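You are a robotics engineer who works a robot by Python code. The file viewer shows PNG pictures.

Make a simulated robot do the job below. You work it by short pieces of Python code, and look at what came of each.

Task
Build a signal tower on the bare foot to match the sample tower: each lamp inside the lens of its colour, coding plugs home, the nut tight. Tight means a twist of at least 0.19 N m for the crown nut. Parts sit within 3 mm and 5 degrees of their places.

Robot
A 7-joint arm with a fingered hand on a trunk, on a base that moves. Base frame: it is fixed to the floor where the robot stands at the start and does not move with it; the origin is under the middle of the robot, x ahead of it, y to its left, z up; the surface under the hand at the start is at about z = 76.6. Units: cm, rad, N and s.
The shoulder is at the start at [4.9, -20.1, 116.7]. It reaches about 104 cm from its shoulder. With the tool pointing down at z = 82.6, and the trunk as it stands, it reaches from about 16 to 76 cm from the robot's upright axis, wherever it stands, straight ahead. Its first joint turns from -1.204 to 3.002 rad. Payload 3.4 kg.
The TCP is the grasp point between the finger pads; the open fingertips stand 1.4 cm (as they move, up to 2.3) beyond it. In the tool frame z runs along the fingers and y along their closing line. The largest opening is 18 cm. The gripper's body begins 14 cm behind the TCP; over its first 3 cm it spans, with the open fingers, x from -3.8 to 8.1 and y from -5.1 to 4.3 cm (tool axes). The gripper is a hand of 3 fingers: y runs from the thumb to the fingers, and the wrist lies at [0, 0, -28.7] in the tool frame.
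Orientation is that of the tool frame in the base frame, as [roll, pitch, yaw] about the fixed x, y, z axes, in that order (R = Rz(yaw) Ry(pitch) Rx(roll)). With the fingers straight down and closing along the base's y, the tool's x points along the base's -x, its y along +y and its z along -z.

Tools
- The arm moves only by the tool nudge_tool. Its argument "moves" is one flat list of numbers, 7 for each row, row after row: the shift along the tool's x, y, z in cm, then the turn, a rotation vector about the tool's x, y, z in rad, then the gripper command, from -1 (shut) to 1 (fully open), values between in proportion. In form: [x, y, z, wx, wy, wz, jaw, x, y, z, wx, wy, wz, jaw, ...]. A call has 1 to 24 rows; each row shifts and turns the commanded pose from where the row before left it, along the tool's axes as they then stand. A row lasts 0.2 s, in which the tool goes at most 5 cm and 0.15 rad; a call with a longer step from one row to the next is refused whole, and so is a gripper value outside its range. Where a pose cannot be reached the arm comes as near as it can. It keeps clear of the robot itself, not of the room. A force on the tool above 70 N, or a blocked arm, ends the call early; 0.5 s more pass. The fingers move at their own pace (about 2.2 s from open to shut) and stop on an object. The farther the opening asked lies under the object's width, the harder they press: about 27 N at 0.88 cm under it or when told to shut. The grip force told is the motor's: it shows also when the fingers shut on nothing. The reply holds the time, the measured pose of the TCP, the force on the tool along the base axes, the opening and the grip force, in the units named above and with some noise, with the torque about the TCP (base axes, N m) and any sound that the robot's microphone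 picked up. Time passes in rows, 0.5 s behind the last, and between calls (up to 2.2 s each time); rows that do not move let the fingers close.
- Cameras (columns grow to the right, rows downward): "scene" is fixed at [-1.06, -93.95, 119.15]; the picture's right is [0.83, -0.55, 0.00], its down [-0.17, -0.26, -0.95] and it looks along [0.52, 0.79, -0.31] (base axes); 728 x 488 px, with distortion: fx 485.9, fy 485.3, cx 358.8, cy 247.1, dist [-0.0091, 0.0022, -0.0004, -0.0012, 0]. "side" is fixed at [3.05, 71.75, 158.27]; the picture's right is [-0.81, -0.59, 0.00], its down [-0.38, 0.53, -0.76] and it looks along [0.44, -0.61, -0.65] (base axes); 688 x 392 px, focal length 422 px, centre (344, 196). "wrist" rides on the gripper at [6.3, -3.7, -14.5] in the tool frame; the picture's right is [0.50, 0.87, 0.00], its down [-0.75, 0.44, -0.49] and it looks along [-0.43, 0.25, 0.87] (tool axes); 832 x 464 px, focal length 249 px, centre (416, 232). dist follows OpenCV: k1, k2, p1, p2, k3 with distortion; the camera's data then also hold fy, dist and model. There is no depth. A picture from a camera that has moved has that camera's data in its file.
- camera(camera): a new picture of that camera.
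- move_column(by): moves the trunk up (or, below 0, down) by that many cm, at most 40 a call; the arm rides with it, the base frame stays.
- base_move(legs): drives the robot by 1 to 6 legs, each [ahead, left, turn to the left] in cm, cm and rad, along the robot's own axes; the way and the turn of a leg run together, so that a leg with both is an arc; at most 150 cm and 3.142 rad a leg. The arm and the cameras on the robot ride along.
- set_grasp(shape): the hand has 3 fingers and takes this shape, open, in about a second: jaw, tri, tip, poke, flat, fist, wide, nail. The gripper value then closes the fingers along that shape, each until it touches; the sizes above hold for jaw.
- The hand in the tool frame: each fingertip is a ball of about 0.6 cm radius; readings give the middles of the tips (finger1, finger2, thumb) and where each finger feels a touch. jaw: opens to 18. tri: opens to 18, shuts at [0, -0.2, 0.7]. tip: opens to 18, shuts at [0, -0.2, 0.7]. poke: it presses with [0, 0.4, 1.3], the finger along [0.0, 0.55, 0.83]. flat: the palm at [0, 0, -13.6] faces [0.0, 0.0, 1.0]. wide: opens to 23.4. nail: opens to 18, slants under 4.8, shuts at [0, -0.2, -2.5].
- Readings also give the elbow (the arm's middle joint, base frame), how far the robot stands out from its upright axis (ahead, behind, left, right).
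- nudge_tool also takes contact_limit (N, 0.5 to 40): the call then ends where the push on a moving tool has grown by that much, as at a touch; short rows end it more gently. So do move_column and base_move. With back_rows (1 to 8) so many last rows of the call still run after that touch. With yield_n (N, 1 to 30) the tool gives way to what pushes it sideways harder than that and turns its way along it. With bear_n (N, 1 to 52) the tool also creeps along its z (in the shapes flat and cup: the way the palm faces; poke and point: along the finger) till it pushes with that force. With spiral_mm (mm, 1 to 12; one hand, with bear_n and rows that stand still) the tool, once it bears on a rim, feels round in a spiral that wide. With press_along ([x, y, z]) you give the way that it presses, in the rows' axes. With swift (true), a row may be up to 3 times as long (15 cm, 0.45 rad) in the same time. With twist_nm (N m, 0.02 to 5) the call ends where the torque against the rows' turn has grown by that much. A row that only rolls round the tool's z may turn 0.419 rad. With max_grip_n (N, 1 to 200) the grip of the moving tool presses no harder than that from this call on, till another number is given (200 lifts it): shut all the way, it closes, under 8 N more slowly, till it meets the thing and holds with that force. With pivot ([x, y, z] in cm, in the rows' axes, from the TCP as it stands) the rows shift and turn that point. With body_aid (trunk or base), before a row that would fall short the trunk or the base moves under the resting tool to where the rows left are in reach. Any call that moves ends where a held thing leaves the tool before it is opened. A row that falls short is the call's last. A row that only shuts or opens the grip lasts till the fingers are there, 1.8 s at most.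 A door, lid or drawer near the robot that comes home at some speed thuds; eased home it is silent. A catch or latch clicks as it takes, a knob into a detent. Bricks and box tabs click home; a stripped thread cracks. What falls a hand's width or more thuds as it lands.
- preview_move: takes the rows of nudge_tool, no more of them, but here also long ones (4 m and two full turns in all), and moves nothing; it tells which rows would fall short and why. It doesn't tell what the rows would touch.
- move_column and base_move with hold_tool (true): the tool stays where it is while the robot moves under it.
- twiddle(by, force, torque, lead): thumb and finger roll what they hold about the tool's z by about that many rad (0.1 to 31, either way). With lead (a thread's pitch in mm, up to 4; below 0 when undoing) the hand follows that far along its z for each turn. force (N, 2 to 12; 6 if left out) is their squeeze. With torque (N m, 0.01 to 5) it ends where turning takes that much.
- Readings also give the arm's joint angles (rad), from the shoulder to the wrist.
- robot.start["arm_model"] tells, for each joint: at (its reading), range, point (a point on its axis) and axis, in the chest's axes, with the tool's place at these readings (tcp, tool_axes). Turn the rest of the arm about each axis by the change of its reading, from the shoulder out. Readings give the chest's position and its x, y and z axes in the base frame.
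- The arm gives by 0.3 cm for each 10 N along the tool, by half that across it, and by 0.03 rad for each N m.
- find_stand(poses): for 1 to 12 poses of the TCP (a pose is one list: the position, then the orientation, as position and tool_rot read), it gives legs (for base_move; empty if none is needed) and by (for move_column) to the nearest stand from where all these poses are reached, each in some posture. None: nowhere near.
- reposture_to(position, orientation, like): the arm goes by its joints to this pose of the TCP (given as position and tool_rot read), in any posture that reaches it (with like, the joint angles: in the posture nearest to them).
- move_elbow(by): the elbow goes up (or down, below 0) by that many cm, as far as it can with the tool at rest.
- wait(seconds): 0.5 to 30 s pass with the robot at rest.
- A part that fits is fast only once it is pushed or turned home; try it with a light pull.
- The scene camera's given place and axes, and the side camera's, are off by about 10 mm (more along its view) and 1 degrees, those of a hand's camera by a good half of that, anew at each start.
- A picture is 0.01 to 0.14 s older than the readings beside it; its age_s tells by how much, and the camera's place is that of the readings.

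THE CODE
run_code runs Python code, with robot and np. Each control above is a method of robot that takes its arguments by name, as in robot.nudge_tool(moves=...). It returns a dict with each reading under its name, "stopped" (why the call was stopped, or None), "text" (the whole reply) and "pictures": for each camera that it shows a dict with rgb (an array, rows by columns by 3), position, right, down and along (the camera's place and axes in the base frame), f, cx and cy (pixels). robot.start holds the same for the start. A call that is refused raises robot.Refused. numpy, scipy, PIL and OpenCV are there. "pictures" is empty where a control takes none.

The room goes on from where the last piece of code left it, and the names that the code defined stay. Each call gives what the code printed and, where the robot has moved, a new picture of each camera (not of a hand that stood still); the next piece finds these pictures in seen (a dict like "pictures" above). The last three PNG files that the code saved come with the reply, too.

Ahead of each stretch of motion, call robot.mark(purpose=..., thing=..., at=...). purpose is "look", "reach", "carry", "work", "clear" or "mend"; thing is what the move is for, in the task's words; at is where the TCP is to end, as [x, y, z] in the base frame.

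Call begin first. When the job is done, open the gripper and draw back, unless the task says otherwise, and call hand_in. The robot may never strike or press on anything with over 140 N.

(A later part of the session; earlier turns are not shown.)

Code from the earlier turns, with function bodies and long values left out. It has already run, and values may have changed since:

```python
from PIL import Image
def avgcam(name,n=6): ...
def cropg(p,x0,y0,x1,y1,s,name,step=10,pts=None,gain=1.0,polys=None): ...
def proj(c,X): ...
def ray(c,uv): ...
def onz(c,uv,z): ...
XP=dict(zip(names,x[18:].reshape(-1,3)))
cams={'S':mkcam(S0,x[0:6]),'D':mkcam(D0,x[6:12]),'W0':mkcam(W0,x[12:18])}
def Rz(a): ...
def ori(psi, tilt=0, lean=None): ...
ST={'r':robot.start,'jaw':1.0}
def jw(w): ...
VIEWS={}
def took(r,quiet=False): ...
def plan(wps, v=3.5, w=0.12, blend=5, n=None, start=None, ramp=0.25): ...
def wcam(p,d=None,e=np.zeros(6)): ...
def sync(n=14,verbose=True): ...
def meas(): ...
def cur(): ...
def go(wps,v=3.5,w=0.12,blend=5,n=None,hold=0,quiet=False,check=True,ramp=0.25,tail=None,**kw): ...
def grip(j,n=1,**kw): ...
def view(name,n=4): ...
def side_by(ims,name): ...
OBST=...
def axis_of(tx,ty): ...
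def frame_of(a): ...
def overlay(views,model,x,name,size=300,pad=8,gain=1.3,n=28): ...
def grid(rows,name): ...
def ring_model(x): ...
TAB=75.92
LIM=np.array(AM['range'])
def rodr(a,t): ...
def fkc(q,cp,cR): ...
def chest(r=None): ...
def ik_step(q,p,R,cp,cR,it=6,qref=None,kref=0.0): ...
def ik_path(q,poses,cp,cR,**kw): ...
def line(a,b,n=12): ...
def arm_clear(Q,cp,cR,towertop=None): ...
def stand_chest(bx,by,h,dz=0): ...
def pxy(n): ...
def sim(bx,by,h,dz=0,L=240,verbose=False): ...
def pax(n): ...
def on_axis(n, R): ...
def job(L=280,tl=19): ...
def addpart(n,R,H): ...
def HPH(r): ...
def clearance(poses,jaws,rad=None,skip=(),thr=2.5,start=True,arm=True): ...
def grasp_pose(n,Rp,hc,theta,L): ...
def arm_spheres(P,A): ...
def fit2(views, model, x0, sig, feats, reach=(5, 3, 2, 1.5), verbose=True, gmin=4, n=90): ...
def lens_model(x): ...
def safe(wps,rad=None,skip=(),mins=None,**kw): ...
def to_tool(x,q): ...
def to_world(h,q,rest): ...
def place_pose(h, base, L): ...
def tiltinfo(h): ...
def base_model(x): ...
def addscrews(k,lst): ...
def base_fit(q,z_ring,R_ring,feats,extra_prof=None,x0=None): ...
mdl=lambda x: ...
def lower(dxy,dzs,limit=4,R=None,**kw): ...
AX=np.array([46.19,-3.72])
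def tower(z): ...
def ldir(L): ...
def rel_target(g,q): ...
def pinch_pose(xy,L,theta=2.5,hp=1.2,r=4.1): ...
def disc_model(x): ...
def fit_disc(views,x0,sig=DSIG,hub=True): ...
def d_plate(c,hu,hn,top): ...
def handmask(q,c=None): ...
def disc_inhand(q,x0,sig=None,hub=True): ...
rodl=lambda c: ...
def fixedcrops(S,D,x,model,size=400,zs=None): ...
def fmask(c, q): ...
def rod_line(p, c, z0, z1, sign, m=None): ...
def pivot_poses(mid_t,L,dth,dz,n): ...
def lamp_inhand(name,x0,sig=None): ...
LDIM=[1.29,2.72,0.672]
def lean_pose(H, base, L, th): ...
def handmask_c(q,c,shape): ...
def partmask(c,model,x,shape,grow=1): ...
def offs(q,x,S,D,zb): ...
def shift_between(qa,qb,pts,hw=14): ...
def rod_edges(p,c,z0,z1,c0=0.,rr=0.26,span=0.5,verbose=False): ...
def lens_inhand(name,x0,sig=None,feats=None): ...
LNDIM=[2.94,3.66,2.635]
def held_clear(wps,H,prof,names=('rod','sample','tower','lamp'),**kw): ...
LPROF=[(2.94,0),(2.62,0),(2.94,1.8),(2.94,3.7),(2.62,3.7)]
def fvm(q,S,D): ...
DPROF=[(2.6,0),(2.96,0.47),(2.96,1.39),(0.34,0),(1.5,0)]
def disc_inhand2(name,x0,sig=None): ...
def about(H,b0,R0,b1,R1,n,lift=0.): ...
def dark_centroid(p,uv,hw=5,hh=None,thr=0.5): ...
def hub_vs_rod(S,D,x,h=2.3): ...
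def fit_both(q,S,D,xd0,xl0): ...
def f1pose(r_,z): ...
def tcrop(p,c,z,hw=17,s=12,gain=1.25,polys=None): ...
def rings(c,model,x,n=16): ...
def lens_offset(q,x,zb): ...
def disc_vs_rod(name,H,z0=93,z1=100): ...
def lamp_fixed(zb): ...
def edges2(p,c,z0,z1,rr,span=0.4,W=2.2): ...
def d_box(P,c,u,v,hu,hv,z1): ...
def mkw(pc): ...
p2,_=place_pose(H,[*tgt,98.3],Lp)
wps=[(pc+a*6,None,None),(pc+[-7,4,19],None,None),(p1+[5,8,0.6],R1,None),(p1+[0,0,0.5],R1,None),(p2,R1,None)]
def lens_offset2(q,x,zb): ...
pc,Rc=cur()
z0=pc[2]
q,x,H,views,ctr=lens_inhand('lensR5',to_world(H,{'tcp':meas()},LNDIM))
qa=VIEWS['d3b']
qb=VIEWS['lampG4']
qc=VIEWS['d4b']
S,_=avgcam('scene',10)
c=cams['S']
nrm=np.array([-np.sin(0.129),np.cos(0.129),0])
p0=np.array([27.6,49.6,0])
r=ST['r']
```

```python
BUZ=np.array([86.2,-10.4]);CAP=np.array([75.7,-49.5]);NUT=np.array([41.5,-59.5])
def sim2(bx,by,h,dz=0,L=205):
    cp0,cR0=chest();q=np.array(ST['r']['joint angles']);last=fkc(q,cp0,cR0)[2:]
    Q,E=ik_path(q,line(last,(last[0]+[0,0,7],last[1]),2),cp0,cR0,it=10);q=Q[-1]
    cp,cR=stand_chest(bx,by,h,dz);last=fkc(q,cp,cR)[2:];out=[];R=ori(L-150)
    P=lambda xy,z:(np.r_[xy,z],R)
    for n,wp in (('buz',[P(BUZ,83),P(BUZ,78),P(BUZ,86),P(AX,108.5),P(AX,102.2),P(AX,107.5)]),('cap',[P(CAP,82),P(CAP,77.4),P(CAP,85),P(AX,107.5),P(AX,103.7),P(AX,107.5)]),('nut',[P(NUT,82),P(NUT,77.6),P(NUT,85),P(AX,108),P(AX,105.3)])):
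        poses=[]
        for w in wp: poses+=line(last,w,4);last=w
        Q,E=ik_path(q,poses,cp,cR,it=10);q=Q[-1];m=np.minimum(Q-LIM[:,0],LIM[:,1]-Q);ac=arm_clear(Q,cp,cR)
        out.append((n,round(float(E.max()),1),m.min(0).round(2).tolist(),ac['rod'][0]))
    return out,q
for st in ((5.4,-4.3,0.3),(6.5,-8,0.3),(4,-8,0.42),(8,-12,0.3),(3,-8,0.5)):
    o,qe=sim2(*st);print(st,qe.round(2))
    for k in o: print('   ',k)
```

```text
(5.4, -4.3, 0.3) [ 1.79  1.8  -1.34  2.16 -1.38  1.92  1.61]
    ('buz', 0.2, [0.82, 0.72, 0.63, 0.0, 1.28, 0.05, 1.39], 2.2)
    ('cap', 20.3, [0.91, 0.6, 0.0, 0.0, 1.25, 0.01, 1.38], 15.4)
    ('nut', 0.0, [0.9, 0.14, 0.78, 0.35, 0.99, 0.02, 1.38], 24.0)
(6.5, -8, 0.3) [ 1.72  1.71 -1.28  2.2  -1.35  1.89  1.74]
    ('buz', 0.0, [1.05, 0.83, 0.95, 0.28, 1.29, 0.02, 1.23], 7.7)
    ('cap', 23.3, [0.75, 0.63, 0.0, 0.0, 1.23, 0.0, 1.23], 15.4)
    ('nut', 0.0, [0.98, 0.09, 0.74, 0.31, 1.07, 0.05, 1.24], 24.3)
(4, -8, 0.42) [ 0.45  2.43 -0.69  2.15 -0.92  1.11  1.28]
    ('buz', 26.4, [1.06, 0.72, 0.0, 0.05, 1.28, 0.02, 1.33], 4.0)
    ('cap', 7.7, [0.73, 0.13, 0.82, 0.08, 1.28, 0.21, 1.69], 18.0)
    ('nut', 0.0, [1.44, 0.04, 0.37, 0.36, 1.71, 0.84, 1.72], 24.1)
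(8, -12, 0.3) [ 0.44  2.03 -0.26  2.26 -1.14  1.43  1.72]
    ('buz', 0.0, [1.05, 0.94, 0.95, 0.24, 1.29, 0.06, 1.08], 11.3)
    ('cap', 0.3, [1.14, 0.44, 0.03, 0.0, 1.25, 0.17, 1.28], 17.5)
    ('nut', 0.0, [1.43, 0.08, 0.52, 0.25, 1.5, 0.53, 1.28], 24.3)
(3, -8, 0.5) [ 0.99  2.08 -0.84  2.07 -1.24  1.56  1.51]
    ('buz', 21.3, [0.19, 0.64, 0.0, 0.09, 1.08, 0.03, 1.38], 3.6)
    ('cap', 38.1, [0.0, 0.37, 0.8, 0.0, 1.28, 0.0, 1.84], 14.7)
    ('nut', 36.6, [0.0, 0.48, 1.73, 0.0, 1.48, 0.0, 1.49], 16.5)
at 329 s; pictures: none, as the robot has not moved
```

```python
def stand_chest(bx,by,h,dz=0):
    cp,cR=chest();x0,y0,h0=ST['r']['robot x, y, heading'];Z=Rz(np.degrees(h-h0));return Z@(cp-[x0,y0,0])+[bx,by,dz],Z@cR
for st in ((5.4,-4.3,0.3),(6.5,-8,0.3),(8,-8,0.3),(8,-12,0.3),(9,-8,0.2)):
    o,qe=sim2(*st);print(st,qe.round(2))
    for k in o: print('   ',k)
```

```text
(5.4, -4.3, 0.3) [ 1.69  0.79 -1.3   2.05 -1.38  1.83  2.2 ]
    ('buz', 0.0, [1.11, 0.74, 1.0, 0.21, 1.27, 0.22, 0.82], 13.4)
    ('cap', 0.0, [1.14, 1.2, 0.97, 0.45, 1.28, 0.23, 0.82], 23.7)
    ('nut', 0.0, [1.24, 0.4, 0.61, 0.22, 1.25, 0.14, 0.8], 24.7)
(6.5, -8, 0.3) [ 1.67  0.67 -1.29  2.01 -1.39  1.84  2.28]
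    ('buz', 0.0, [1.12, 0.72, 1.0, 0.28, 1.27, 0.23, 0.74], 16.2)
    ('cap', 0.0, [1.15, 1.09, 0.97, 0.48, 1.27, 0.23, 0.74], 23.7)
    ('nut', 0.0, [1.25, 0.38, 0.64, 0.16, 1.22, 0.13, 0.72], 24.8)
(8, -8, 0.3) [ 1.67  0.66 -1.27  2.05 -1.39  1.84  2.33]
    ('buz', 0.0, [1.11, 0.8, 0.99, 0.44, 1.27, 0.24, 0.7], 19.6)
    ('cap', 0.0, [1.15, 1.08, 0.96, 0.45, 1.27, 0.24, 0.69], 23.7)
    ('nut', 0.0, [1.26, 0.34, 0.63, 0.12, 1.21, 0.13, 0.67], 24.8)
(8, -12, 0.3) [ 1.63  0.54 -1.24  1.97 -1.43  1.88  2.37]
    ('buz', 0.0, [1.12, 0.69, 0.99, 0.35, 1.27, 0.24, 0.66], 19.3)
    ('cap', 0.0, [1.16, 0.97, 0.98, 0.51, 1.26, 0.24, 0.66], 23.7)
    ('nut', 0.0, [1.28, 0.37, 0.66, 0.1, 1.18, 0.1, 0.63], 24.5)
(9, -8, 0.2) [ 1.68  0.55 -1.29  2.01 -1.39  1.83  2.31]
    ('buz', 0.0, [1.12, 0.64, 0.99, 0.34, 1.26, 0.25, 0.71], 17.7)
    ('cap', 0.0, [1.16, 0.97, 1.01, 0.48, 1.25, 0.24, 0.71], 23.7)
    ('nut', 0.0, [1.25, 0.47, 0.7, 0.14, 1.23, 0.15, 0.69], 24.8)
at 329 s; pictures: none, as the robot has not moved
```

```python
tower(100.55);OBST.pop('lamp',None)
pc,Rc=cur();j0=ST['jaw'];ST['jaw']=jw(7.2);safe([(np.r_[pc[:2],108.0],None,None)],v=2.5);ST['jaw']=j0
robot.mark(purpose='clear',thing='red lens',at=[float(pc[0]),float(pc[1]),108.0])
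r=grip(jw(7.2));pc,Rc=cur()
r=go([(np.r_[pc[:2],108.0],None,None)],v=2.5)
assert r['position'][2]>107.5
robot.mark(purpose='reach',thing='buzzer',at=[float(BUZ[0]),float(BUZ[1]),78.0])
r=took(robot.base_move(legs=[[-2.2,-27.7,0]]));sync();print(r['robot x, y, heading'],r['elbow'])
S,_=avgcam('scene',4);D,_=avgcam('side',4);fv=[(S,cams['S'],None),(D,cams['D'],None)]
xl=fit2(fv,lens_model,np.r_[AX,96.9,0,0,LNDIM],[.3,.3,.2,.03,.03,.03,.05,.01],[(1,'edge',-1,0),(0,'edge',1,0),('sil',0,1)],reach=(2,1.5,1.2))
grid([[tcrop(S,cams['S'],96,36,7),tcrop(D,cams['D'],96,36,7)]],'a.png')
```

```text
clear 5 {'tower': (0.54, 1, 1), 'arm': {'rod': (21.3, 0), 'sample': (38.0, 0)}, 'ik': (0.0, 'J6', 0.05)}
clock: 330.4 | position: [46.09, -3.83, 100.11] | tool_rot: [-3.141, -0.02, -2.53] | contact_force: [-1.1, 0.2, 0.1] | mean force: [0.11, 0.06, 0.63] | torque: [0.02, 0.0, -0.02] | grip_width: 7.19 | grip_force: 0.0 | fingertips: [[3.57, 2.03, 0.66], [-3.65, 2.13, 0.71], [-0.09, -4.16, 0.69]] | joint angles: [1.745, 1.52, -1.482, 2.075, -1.466, 1.772, 1.826] | STOP: None
rows 1 meas-goal [-0.064  0.095 -0.06 ] [ 0.08  0.22 -0.04] cmd-goal [-0.019 -0.016  0.015] [ 0.11 -0.   -0.04]
clock: 331.9 | position: [46.26, -3.82, 108.02] | tool_rot: [3.142, -0.017, -2.53] | contact_force: [-0.2, -0.4, 0.4] | torque: [0.0, -0.02, 0.02] | grip_width: 7.19 | grip_force: 0.0 | fingertips: [[3.57, 2.03, 0.66], [-3.65, 2.13, 0.71], [-0.09, -4.16, 0.69]] | joint angles: [1.831, 1.454, -1.358, 2.007, -1.365, 1.957, 1.854] | STOP: None
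rows 5 meas-goal [0.125 0.122 0.02 ] [0.08 0.09 0.  ] cmd-goal [ 0.022  0.046 -0.022] [-0.02 -0.04 -0.03]
clock: 334.5 | position: [52.05, -30.8, 108.08] | tool_rot: [-3.138, -0.016, -2.533] | contact_force: [-0.9, -0.4, -0.3] | torque: [0.01, 0.02, 0.0] | grip_width: 7.19 | grip_force: 0.0 | fingertips: [[3.57, 2.03, 0.66], [-3.65, 2.13, 0.71], [-0.09, -4.16, 0.69]] | joint angles: [1.831, 1.454, -1.356, 2.004, -1.365, 1.958, 1.854] | STOP: None
sync: cmd-meas [-0.019  0.064  0.021] [-0.033  0.072 -0.048] rms 0.96 tips [[3.58, 2.1, 0.69], [-3.71, 2.1, 0.69], [-0.0, -4.21, 0.69]]
[6.56, -5.45, 0.299] [33.95, -57.43, 123.54]
fit [46.263 -3.718 96.869 -0.006 -0.025  2.878  3.611  2.635] sd [0.033 0.043 0.026 0.012 0.011 0.017 0.037 0.01 ] n 218 rms 0.42
at 335 s; pictures: scene, wrist, side, a.png
```

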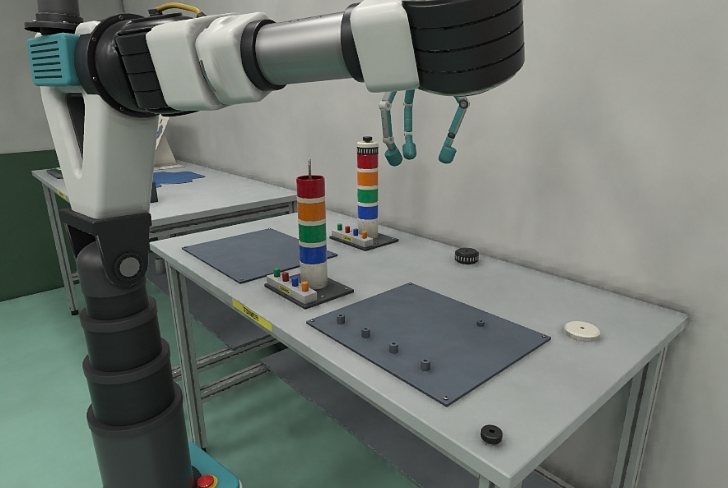

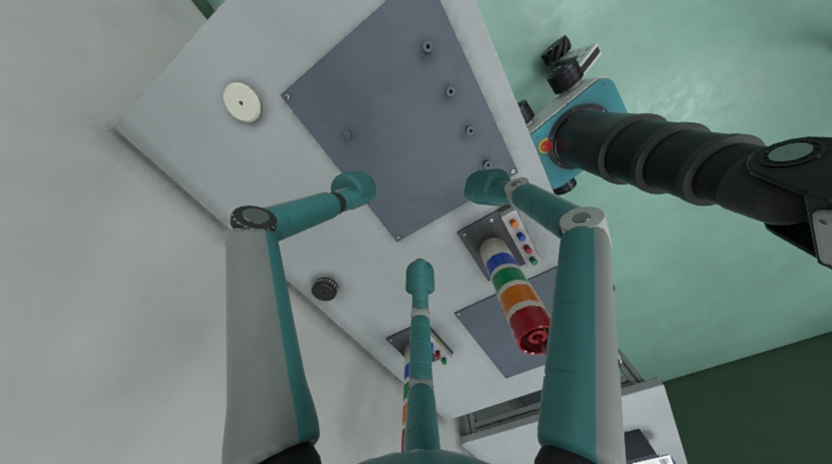

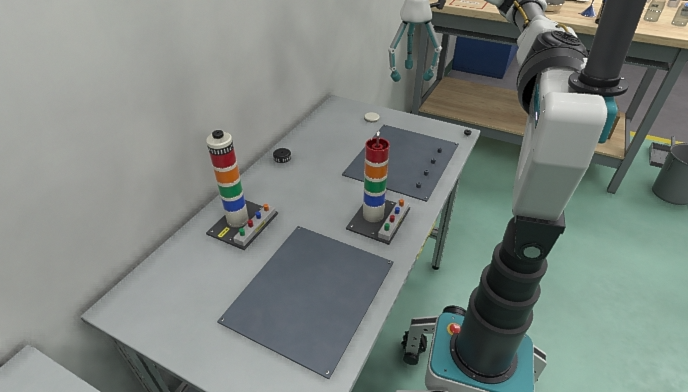

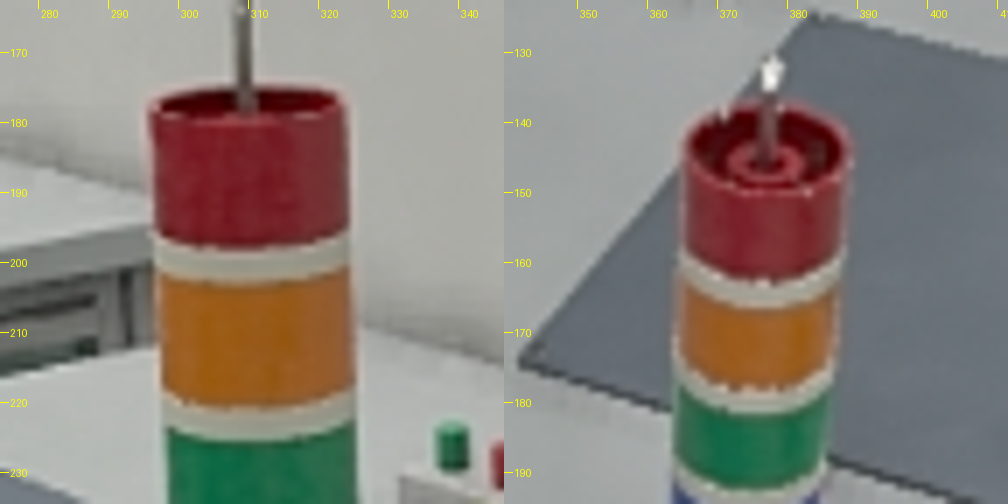

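```python
print({k:np.round(v,1).tolist() for k,v in XP.items()})
q=view('stand2');cw=wcam(q)
pts=np.array([v for v in XP.values()]);uv=proj(cw,pts)
cropg(q,200,0,600,380,2.6,'a.png',step=0,pts=uv,gain=1.3)
```

```text
{'L_fl': [56.0, 44.0, 76.7], 'L_fr': [60.2, 12.2, 76.7], 'L_nl': [29.6, 40.4, 76.7], 'L_nr': [33.9, 8.6, 76.7], 'R_fl': [64.0, -15.3, 76.7], 'R_fr': [68.3, -47.3, 76.7], 'R_nl': [37.5, -18.8, 76.7], 'R_nr': [41.8, -50.7, 76.7], 'b1': [41.6, -22.5, 78.0], 'b2': [42.6, -29.4, 78.0], 'b3': [43.5, -36.3, 78.0], 'b4': [44.4, -43.2, 78.0], 'buz': [86.2, -10.5, 78.7], 'cap': [75.5, -49.7, 77.1], 'd1': [64.1, -8.7, 78.7], 'd2': [75.0, 1.2, 78.6], 'd3': [75.9, -17.4, 78.7], 'd4': [73.4, -36.6, 78.7], 'hA': [40.8, -9.9, 78.8], 'hB': [40.3, -6.3, 78.8], 'hC': [39.8, -2.8, 78.8], 'hD': [39.3, 0.8, 78.8], 'lampB': [59.0, 51.5, 78.7], 'lampG': [61.8, 18.9, 79.0], 'lampO': [50.8, -13.0, 78.9], 'lampR': [51.5, 47.9, 78.7], 'nut': [41.2, -59.7, 77.4], 'pB': [33.9, -9.4, 78.9], 'pG': [42.6, -4.6, 79.7], 'pO': [58.3, -29.7, 79.7], 'pR': [33.8, -4.3, 78.9], 'rodbase': [46.2, -3.7, 78.1], 'rodtop': [46.2, -3.7, 104.5], 's1': [44.3, -10.8, 77.0], 's2': [42.5, 2.6, 77.0], 's3': [50.6, -10.0, 77.0], 'snut': [76.2, 19.4, 105.2]}
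at 335 s; pictures: a.png
```

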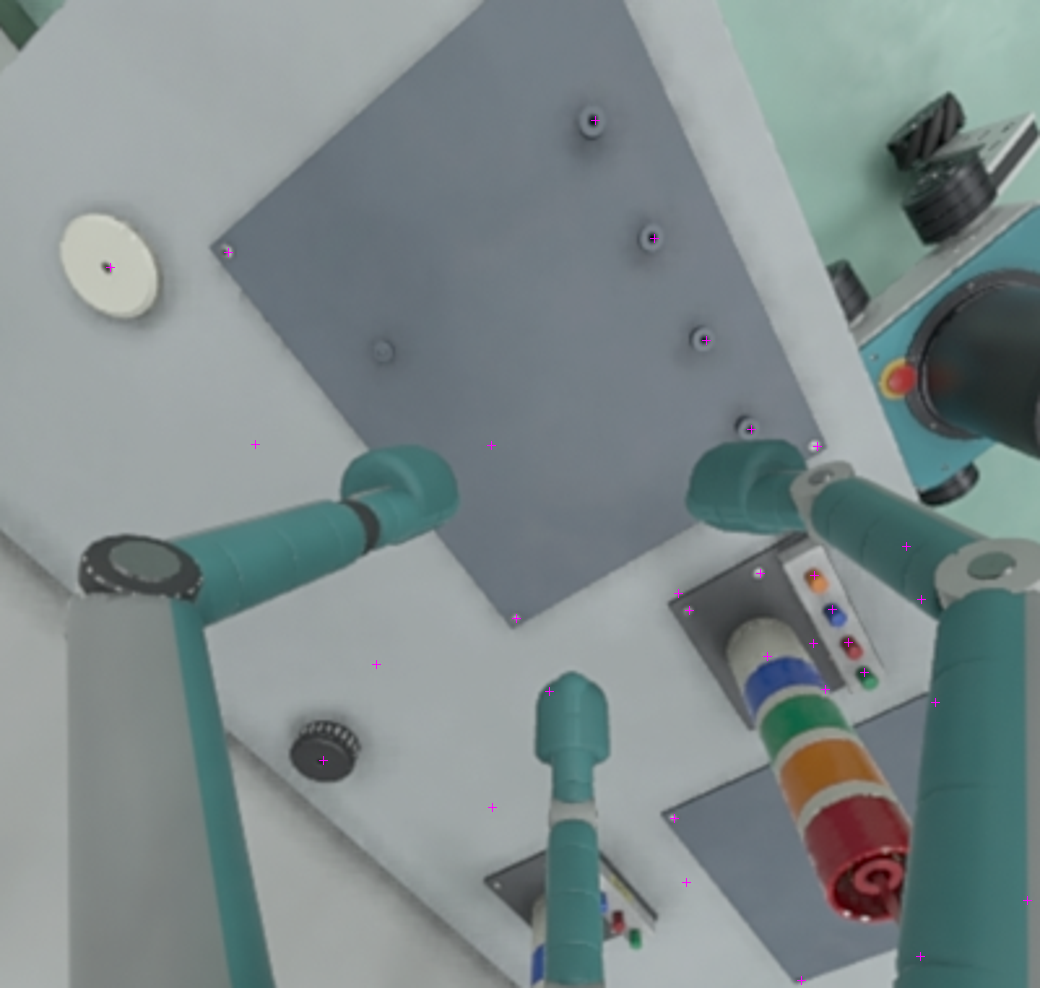

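```python
def buz_model(x): return np.array(x[:3]),axis_of(x[3],x[4]),[(x[5],x[6]),(x[5],x[7]),(x[8],x[9]),(x[10],x[9])]
BUZF=[(0,'edge',1,0),(1,'edge',-1,0),('sil',0,1),(2,'edge',1,0),(3,'out',0,0)]
vs=[(VIEWS[k],wcam(VIEWS[k]),handmask(VIEWS[k])) for k in ('d3a','d3b','d4a')]
xb=fit2(vs,buz_model,np.r_[86.2,-10.45,76.0,0,0,2.96,0.47,2.35,2.5,2.8,0.34],[.3,.3,.03,.002,.002,.02,.1,.2,.1,.2,.03],BUZF,reach=(4,3,2,1.5))
def cap_model(x): return np.array(x[:3]),axis_of(x[3],x[4]),[(x[5],0),(x[5],x[6]),(x[7],x[8]),(x[9],x[8])]
CAPF=[(0,'edge',1,0),(1,'in',-1,0),('sil',0,1),(2,'edge',1,0),(3,'out',0,0)]
vc=[(VIEWS[k],wcam(VIEWS[k]),handmask(VIEWS[k])) for k in ('d4a','d4b','stand2')]
xc=fit2(vc,cap_model,np.r_[75.6,-49.6,76.0,0,0,2.96,0.85,2.6,1.15,0.34],[.3,.3,.03,.002,.002,.02,.2,.2,.2,.03],CAPF,reach=(4,3,2,1.5))
grid([overlay(vs,buz_model,xb,None,size=450,pad=8,n=36),overlay(vc,cap_model,xc,None,size=450,pad=8,n=36)],'a.png')
```

```text
fit [ 86.037 -10.455  75.98    0.     -0.002   2.933   0.314   2.265   2.635   2.631   0.336] sd [0.004 0.012 0.028 0.002 0.002 0.005 0.033 0.033 0.007 0.032 0.006] n 718 rms 0.82
fit [ 75.686 -49.824  76.021   0.     -0.      2.97    0.703   2.687   0.499   0.327] sd [0.008 0.012 0.028 0.002 0.002 0.01  0.052 0.011 0.051 0.011] n 403 rms 0.99
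at 335 s; pictures: a.png
```

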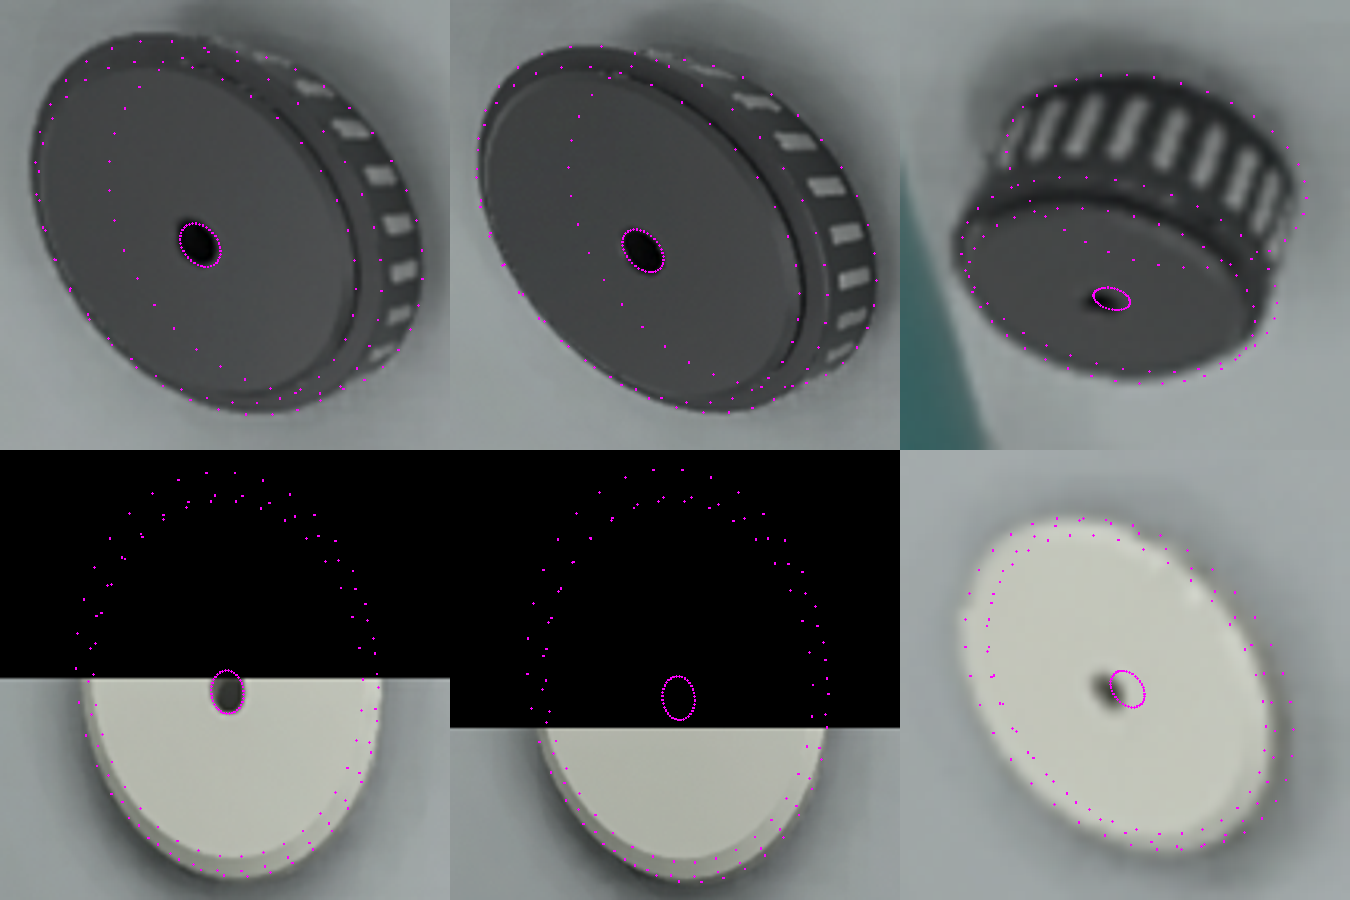

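```python
c=cams['S'];print('far right corner',onz(c,(688,316),TAB).round(1),'edge',onz(c,(540,272),TAB).round(1),onz(c,(400,230),TAB).round(1))
c=cams['D'];print('side: far corners',onz(c,(81,318),TAB).round(1),onz(c,(331,94),TAB).round(1))
qq=VIEWS['d3b'];c=wcam(qq);print('wrist edge',onz(c,(0,113),TAB).round(1),onz(c,(150,0),TAB).round(1))
side_by([cropg(S,420,200,728,360,2.6,None,gain=1.2,step=20),cropg(VIEWS['d4a'],0,0,340,464,0.9,None,step=0)],'a.png')
```

```text
far right corner [ 98.7 -57.2  75.9] edge [ 94.8 -26.4  75.9] [89.3 20.7 75.9]
side: far corners [82.8 61.7 75.9] [100.  -57.2  75.9]
wrist edge [90.3  5.6 75.9] [92.1 -8.6 75.9]
at 335 s; pictures: a.png
```

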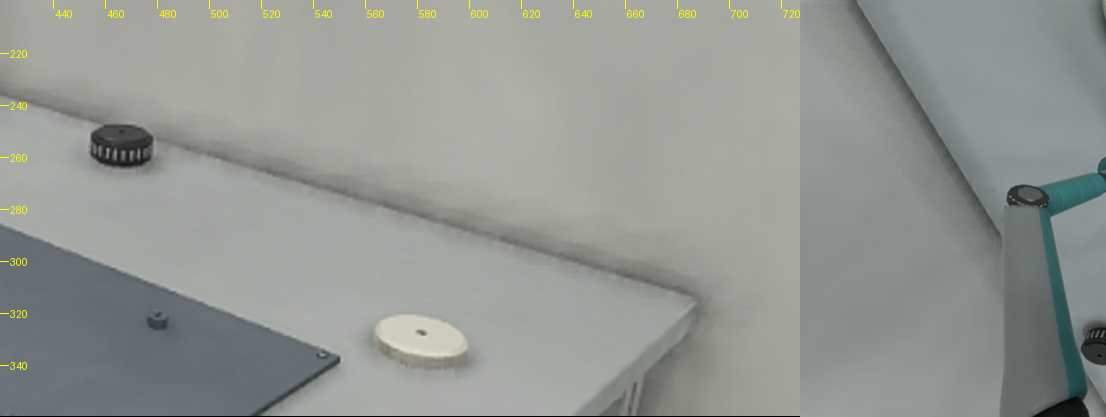

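```python
S,_=avgcam('scene',6);D,_=avgcam('side',6)
e0=np.array([92.3,-10.4,0]);u=np.array([-0.131,0.991,0]);nw=np.array([0.991,0.131,0])
def wl(c,off,z,t0,t1): return proj(c,np.array([e0+nw*off+u*t+[0,0,z] for t in np.linspace(t0,t1,60)]))
side_by([cropg(S,500,380,728,488,3.6,None,gain=1.3,step=20,polys=[wl(cams['S'],o,0,-60,40) for o in (0,5,10)]),cropg(D,330,0,470,170,4,None,gain=1.3,step=20,polys=[wl(cams['D'],o,0,-250,-60) for o in (0,5,10)])],'a.png')
```

```text
at 335 s; pictures: a.png
```

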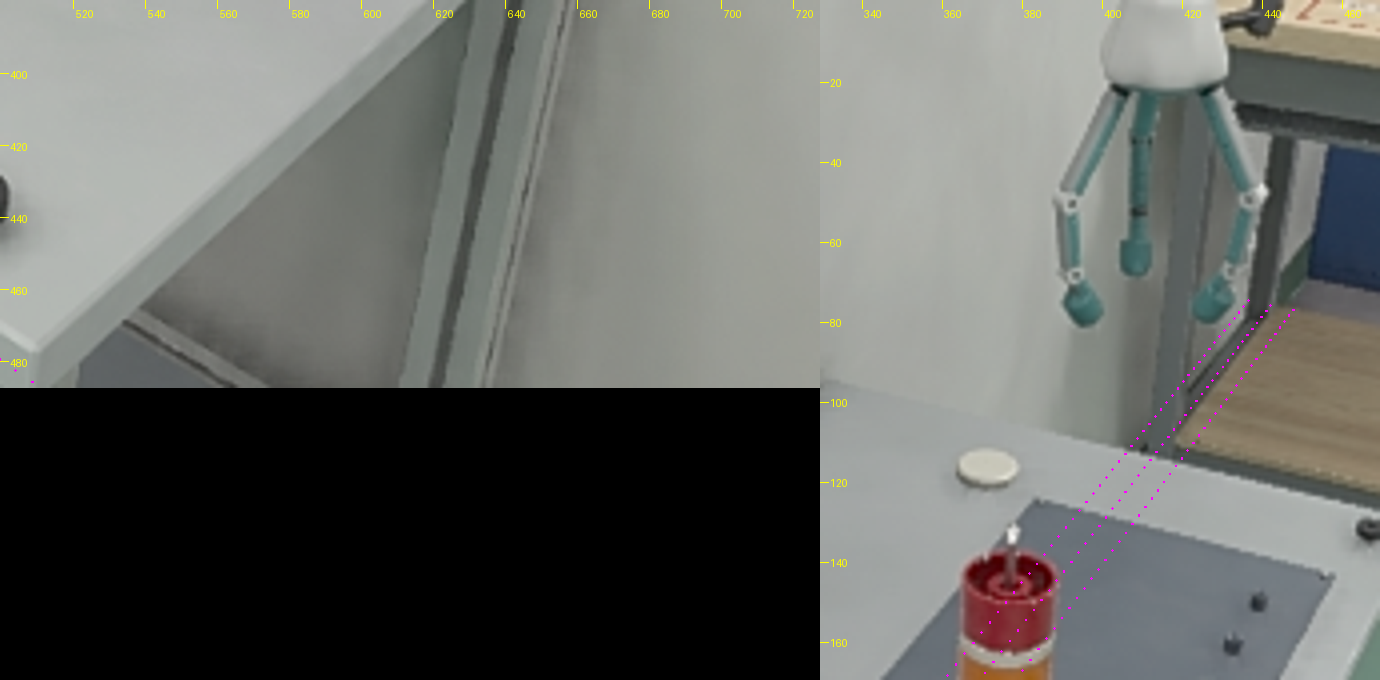

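```python
import inspect
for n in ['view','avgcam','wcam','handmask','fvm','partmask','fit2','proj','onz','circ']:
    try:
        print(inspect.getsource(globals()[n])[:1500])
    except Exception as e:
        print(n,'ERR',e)
print(DPROF,LPROF)
for cn in ['scene','side','wrist']:
    r=robot.camera(camera=cn); Image.fromarray(r['pictures'][cn]['rgb']).save(cn+'_now.png')
print(r['text'])
```

```text
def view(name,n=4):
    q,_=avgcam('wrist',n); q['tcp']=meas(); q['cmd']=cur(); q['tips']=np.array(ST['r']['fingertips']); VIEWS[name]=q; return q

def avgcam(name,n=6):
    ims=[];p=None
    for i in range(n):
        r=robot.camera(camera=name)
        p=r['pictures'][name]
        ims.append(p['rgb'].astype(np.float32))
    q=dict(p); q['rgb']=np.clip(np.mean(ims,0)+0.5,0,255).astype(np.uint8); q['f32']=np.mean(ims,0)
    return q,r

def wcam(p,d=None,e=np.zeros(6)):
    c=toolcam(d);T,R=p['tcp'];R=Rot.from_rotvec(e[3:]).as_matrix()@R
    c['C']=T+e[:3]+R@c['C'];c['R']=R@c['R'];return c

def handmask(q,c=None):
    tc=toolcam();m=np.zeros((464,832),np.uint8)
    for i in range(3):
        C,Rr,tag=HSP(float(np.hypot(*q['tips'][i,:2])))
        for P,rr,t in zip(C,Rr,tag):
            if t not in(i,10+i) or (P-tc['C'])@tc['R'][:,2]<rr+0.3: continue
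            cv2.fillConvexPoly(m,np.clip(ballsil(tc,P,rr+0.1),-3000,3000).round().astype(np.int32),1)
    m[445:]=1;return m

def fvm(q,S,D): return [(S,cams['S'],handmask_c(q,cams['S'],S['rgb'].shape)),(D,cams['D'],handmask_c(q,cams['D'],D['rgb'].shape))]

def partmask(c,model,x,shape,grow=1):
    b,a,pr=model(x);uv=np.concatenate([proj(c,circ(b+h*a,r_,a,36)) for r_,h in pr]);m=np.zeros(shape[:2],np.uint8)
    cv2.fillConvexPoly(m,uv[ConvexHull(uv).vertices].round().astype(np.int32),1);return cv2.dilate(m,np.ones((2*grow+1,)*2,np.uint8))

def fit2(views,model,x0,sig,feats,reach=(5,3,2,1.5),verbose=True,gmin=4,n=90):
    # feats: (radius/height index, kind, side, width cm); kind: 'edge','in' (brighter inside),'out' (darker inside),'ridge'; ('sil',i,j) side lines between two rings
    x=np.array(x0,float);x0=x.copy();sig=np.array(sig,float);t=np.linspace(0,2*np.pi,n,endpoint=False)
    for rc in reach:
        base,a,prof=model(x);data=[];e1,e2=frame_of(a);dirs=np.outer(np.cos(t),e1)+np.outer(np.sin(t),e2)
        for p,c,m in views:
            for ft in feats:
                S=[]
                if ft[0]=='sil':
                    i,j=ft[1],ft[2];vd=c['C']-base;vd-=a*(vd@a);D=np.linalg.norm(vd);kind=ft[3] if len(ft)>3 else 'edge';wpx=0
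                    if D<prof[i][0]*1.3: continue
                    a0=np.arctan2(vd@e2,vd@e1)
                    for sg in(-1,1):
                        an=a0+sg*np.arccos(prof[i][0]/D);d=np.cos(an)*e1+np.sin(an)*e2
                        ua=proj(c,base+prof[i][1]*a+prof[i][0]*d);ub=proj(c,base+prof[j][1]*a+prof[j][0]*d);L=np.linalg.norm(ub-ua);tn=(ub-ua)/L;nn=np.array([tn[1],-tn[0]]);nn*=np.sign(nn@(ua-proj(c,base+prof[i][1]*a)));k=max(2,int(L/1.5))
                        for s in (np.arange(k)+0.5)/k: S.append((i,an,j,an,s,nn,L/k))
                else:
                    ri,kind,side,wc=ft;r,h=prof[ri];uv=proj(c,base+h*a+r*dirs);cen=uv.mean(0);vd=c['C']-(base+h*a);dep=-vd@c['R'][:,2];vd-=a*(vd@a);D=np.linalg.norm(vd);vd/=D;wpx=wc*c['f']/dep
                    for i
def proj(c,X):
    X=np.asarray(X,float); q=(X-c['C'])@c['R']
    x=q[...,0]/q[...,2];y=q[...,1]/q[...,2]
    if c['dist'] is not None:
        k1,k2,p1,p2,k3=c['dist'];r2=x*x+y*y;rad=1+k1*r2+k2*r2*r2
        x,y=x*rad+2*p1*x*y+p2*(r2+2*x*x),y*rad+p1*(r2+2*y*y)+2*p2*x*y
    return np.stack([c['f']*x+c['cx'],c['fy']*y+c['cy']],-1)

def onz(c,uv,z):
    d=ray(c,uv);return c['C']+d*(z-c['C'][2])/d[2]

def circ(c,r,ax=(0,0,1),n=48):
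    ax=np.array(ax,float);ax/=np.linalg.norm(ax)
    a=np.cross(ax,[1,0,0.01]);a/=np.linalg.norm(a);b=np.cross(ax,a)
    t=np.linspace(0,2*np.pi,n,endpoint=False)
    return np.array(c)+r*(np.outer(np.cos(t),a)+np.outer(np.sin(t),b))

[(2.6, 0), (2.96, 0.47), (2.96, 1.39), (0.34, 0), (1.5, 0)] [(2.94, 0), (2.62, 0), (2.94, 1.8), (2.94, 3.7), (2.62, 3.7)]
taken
at 335 s; pictures: scene_now.png, side_now.png, wrist_now.png
```

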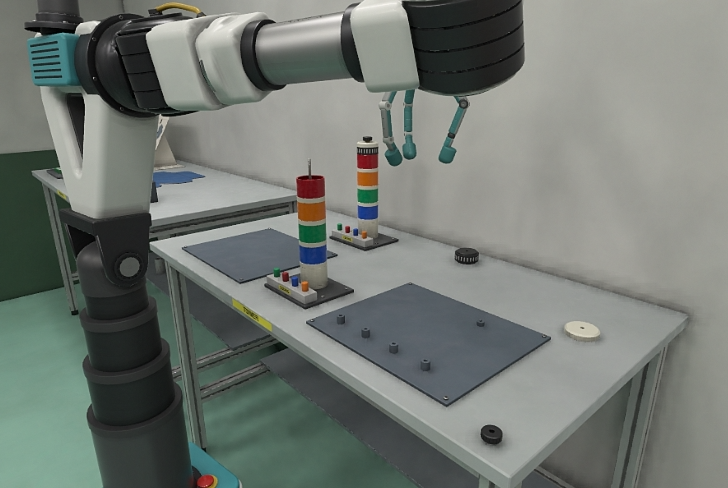

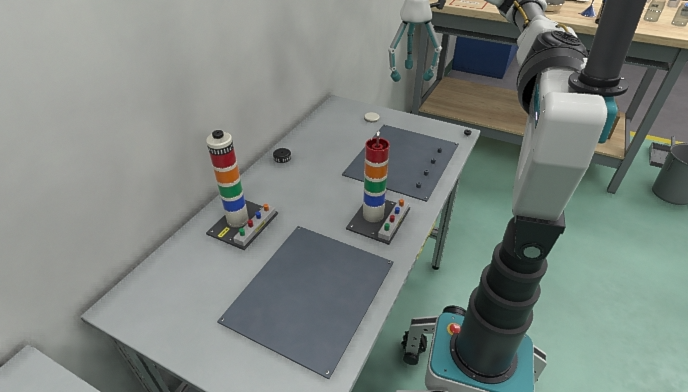

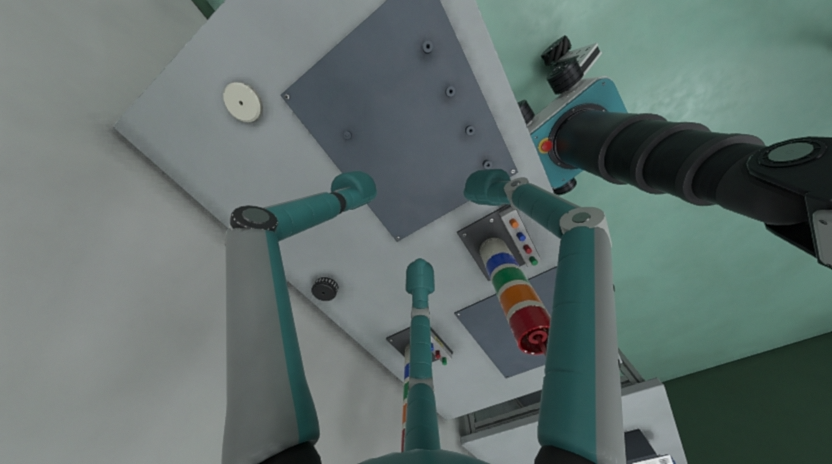

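```python
S,_=avgcam('scene',6);D,_=avgcam('side',6)
a=cropg(S,500,290,728,488,4,'a.png',step=20,gain=1.3)
b=cropg(D,0,250,200,392,4,'b.png',step=20,gain=1.3)
print(ST['r']['text'])
```

```text
clock: 334.5
position: [52.05, -30.8, 108.08]
tool_rot: [-3.138, -0.016, -2.533]
contact_force: [-0.9, -0.4, -0.3]
torque: [0.01, 0.02, 0.0]
grip_width: 7.19
grip_force: 0.0
shape: tip
fingertips: [[3.57, 2.03, 0.66], [-3.65, 2.13, 0.71], [-0.09, -4.16, 0.69]]
joint angles: [1.831, 1.454, -1.356, 2.004, -1.365, 1.958, 1.854]
elbow: [33.95, -57.43, 123.54]
trunk travel left (down, up): [-32.3, 22.0]
robot x, y, heading: [6.56, -5.45, 0.299]
stands out: [45.8, 28.1, 27.0, 65.9]
chest position: [8.46, -5.45, 121.64]
chest axes: [[0.9539, 0.295, -0.0559], [-0.2951, 0.9555, 0.006], [0.0551, 0.0108, 0.9984]]
at 335 s; pictures: a.png, b.png
```

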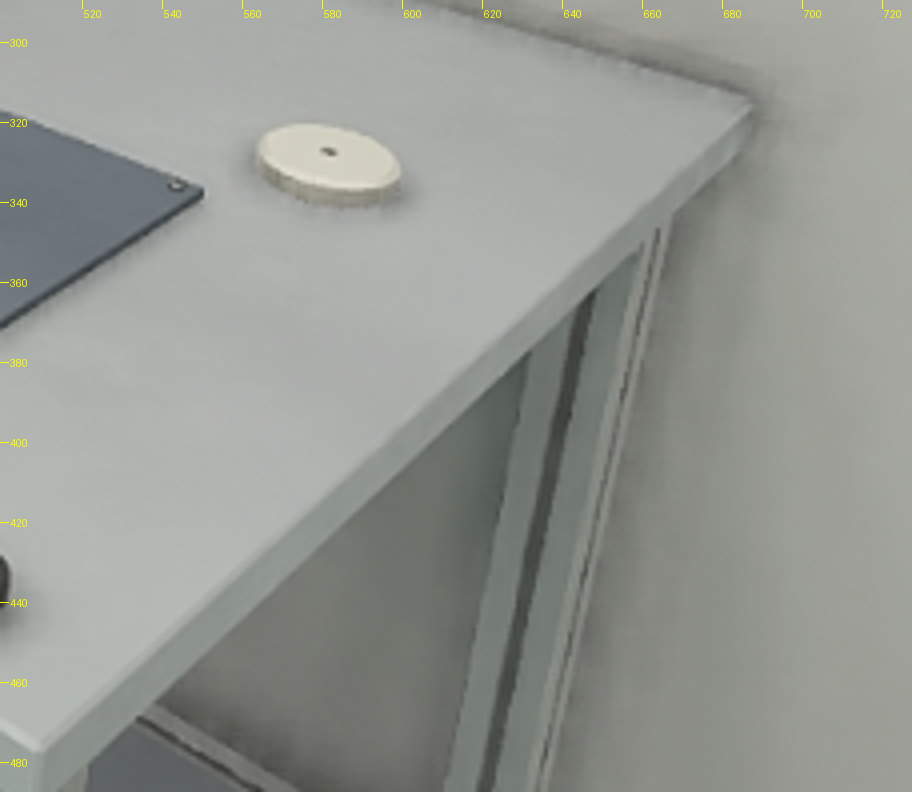

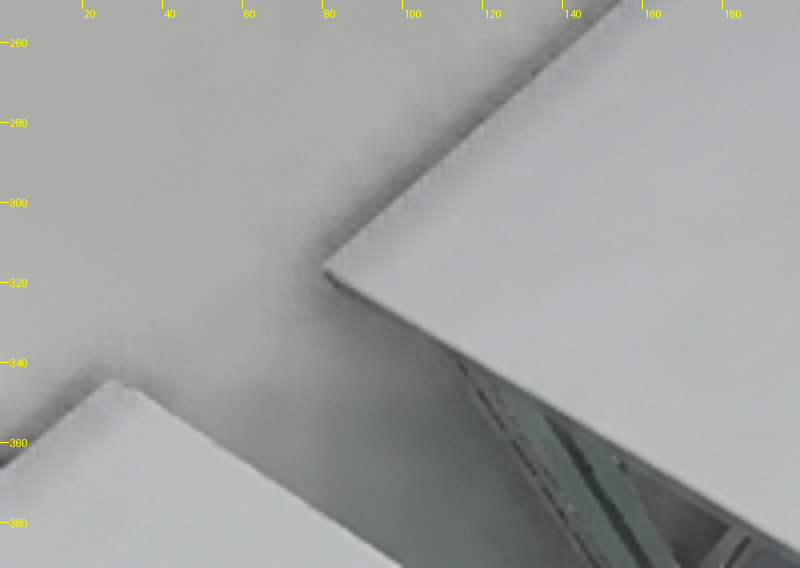

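```python
WN=np.array([0.991,0.131,0]);WN/=np.linalg.norm(WN);WP=np.array([92.3,-10.4,0])
OBST['wall']=lambda P:(WP-P)@WN
cp,cR=chest();q=np.array(ST['r']['joint angles']);off=fkc(q,cp,cR)[2]-meas()[0];print(off)
for L in (188,200,170):
  for th in (0,4,6,8,10):
    R=ori(L-150,th,188);tip=np.array([86.05,-10.45,77.3]);p=tip-R@[0,0,0.7]
    wps=[(p-R[:,2]*6,R,jw(7.4)),(p,R,None)]
    poses,jaws,_=plan(wps);Q,E=ik_path(q,[(a+off,b) for a,b in poses],cp,cR,it=10)
    P,A,_,_=fkc(Q[-1],cp,cR);C,Rr=arm_spheres(P,A);C=C+[0.33,-0.35,-0.4]
    Ch,Rh,tag=HPH(4.38);Ph=p+Ch@R.T;dh=OBST['wall'](Ph)-Rh
    print(L,th,'arm-wall %.1f'%(OBST['wall'](C)-Rr).min(),'hand-wall %.2f tag %d'%(dh.min(),tag[dh.argmin()]),Q[-1].round(2),E.max().round(2),np.minimum(Q-LIM[:,0],LIM[:,1]-Q).min(0).round(2))
```

```text
[-0.464  0.404  0.367]
188 0 arm-wall 0.9 hand-wall 1.73 tag 12 [ 1.41  0.39 -1.53  0.42 -1.62  1.38  1.23] 0.0 [1.14 0.79 1.03 0.38 1.24 0.05 1.15]
188 4 arm-wall 2.1 hand-wall 2.31 tag 12 [ 1.41  0.49 -1.53  0.62 -1.66  1.32  1.35] 0.0 [1.14 0.89 1.04 0.51 1.2  0.05 1.15]
188 6 arm-wall 2.7 hand-wall 2.61 tag 12 [ 1.4   0.53 -1.53  0.7  -1.68  1.28  1.39] 0.0 [1.14 0.93 1.04 0.51 1.18 0.05 1.15]
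188 8 arm-wall 3.4 hand-wall 2.91 tag 12 [ 1.4   0.56 -1.53  0.77 -1.7   1.25  1.44] 0.0 [1.14 0.96 1.04 0.51 1.16 0.05 1.15]
188 10 arm-wall 4.2 hand-wall 3.22 tag 12 [ 1.4   0.59 -1.53  0.84 -1.73  1.22  1.48] 0.0 [1.14 0.99 1.03 0.51 1.13 0.06 1.15]
200 0 arm-wall 0.9 hand-wall 0.51 tag 12 [ 1.41  0.39 -1.53  0.42 -1.62  1.38  1.02] 0.0 [1.14 0.79 1.03 0.38 1.24 0.05 1.15]
200 4 arm-wall 2.1 hand-wall 1.10 tag 12 [ 1.41  0.49 -1.53  0.62 -1.66  1.32  1.14] 0.0 [1.14 0.89 1.04 0.51 1.2  0.05 1.15]
200 6 arm-wall 2.7 hand-wall 1.40 tag 12 [ 1.4   0.53 -1.53  0.7  -1.68  1.28  1.18] 0.0 [1.14 0.93 1.04 0.51 1.18 0.05 1.15]
200 8 arm-wall 3.4 hand-wall 1.71 tag 12 [ 1.4   0.56 -1.53  0.77 -1.7   1.25  1.23] 0.0 [1.14 0.96 1.04 0.51 1.16 0.05 1.15]
200 10 arm-wall 4.2 hand-wall 2.02 tag 12 [ 1.4   0.59 -1.53  0.84 -1.73  1.22  1.27] 0.0 [1.14 0.99 1.03 0.51 1.13 0.05 1.15]
170 0 arm-wall 0.9 hand-wall 0.06 tag 11 [ 1.41  0.39 -1.53  0.42 -1.62  1.38  1.54] 0.0 [1.14 0.79 1.03 0.38 1.24 0.05 1.11]
170 4 arm-wall 2.1 hand-wall 0.65 tag 11 [ 1.41  0.49 -1.53  0.62 -1.66  1.31  1.66] 0.0 [1.14 0.89 1.04 0.51 1.2  0.05 1.1 ]
170 6 arm-wall 2.7 hand-wall 0.95 tag 11 [ 1.4   0.53 -1.53  0.7  -1.68  1.28  1.71] 0.0 [1.14 0.93 1.04 0.51 1.18 0.05 1.09]
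170 8 arm-wall 3.4 hand-wall 1.26 tag 11 [ 1.4   0.56 -1.53  0.77 -1.7   1.25  1.75] 0.0 [1.14 0.96 1.04 0.51 1.16 0.06 1.08]
170 10 arm-wall 4.2 hand-wall 1.58 tag 11 [ 1.4   0.59 -1.53  0.84 -1.73  1.22  1.79] 0.0 [1.14 0.99 1.03 0.51 1.13 0.06 1.07]
at 335 s; pictures: none, as the robot has not moved
```

```python
Rb=ori(188-150,5,188);tipB=np.array([86.05,-10.45,77.35]);pB=tipB-Rb@[0,0,0.7]
pS=pB-Rb[:,2]*4.2
wps=[(pB-Rb[:,2]*14+[-2,-1,0],Rb,jw(7.4)),(pS,Rb,jw(7.4))]
safe(wps,v=4,blend=9,mins={'wall':1.8})
robot.mark(purpose='reach',thing='buzzer',at=[float(v) for v in pB])
r=go(wps,v=4,blend=9,hold=1)
q=view('buz0');c=wcam(q)
x=fit2([(q,c,handmask(q))],buz_model,xb,[0.4,0.4,0.05,0.005,0.005,0.03,0.1,0.1,0.05,0.1,0.03],BUZF)
overlay([(q,c,None)],buz_model,x,'a.png',size=700,pad=25)
print(ST['r']['joint angles'])
```

```text
clear 17 {'buz': (2.36, 17, 0), 'arm': {'rod': (22.0, 16), 'sample': (23.4, 16)}, 'ik': (0.0, 'J6', 0.06)}
clock: 339.1 | position: [85.62, -10.59, 82.18] | tool_rot: [-3.1, 0.073, -2.477] | contact_force: [0.0, 0.6, 0.1] | torque: [-0.03, -0.02, -0.03] | grip_width: 7.37 | grip_force: 0.0 | fingertips: [[3.73, 2.08, 0.67], [-3.65, 2.13, 0.71], [0.01, -4.3, 0.7]] | joint angles: [1.456, 0.559, -1.504, 0.757, -1.688, 1.368, 1.412] | STOP: None
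rows 18 meas-goal [-0.007 -0.081 -0.051] [ 0.01  0.19 -0.01] cmd-goal [-0.018  0.062 -0.023] [0.01 0.09 0.05]
fit [ 86.155 -10.473  75.982  -0.001  -0.002   2.945   0.288   2.285   2.606   2.646   0.328] sd [0.019 0.029 0.048 0.004 0.005 0.014 0.071 0.06  0.016 0.061 0.012] n 232 rms 0.58
[1.456, 0.559, -1.504, 0.757, -1.688, 1.368, 1.412]
at 339 s; pictures: scene, wrist, side, a.png
```

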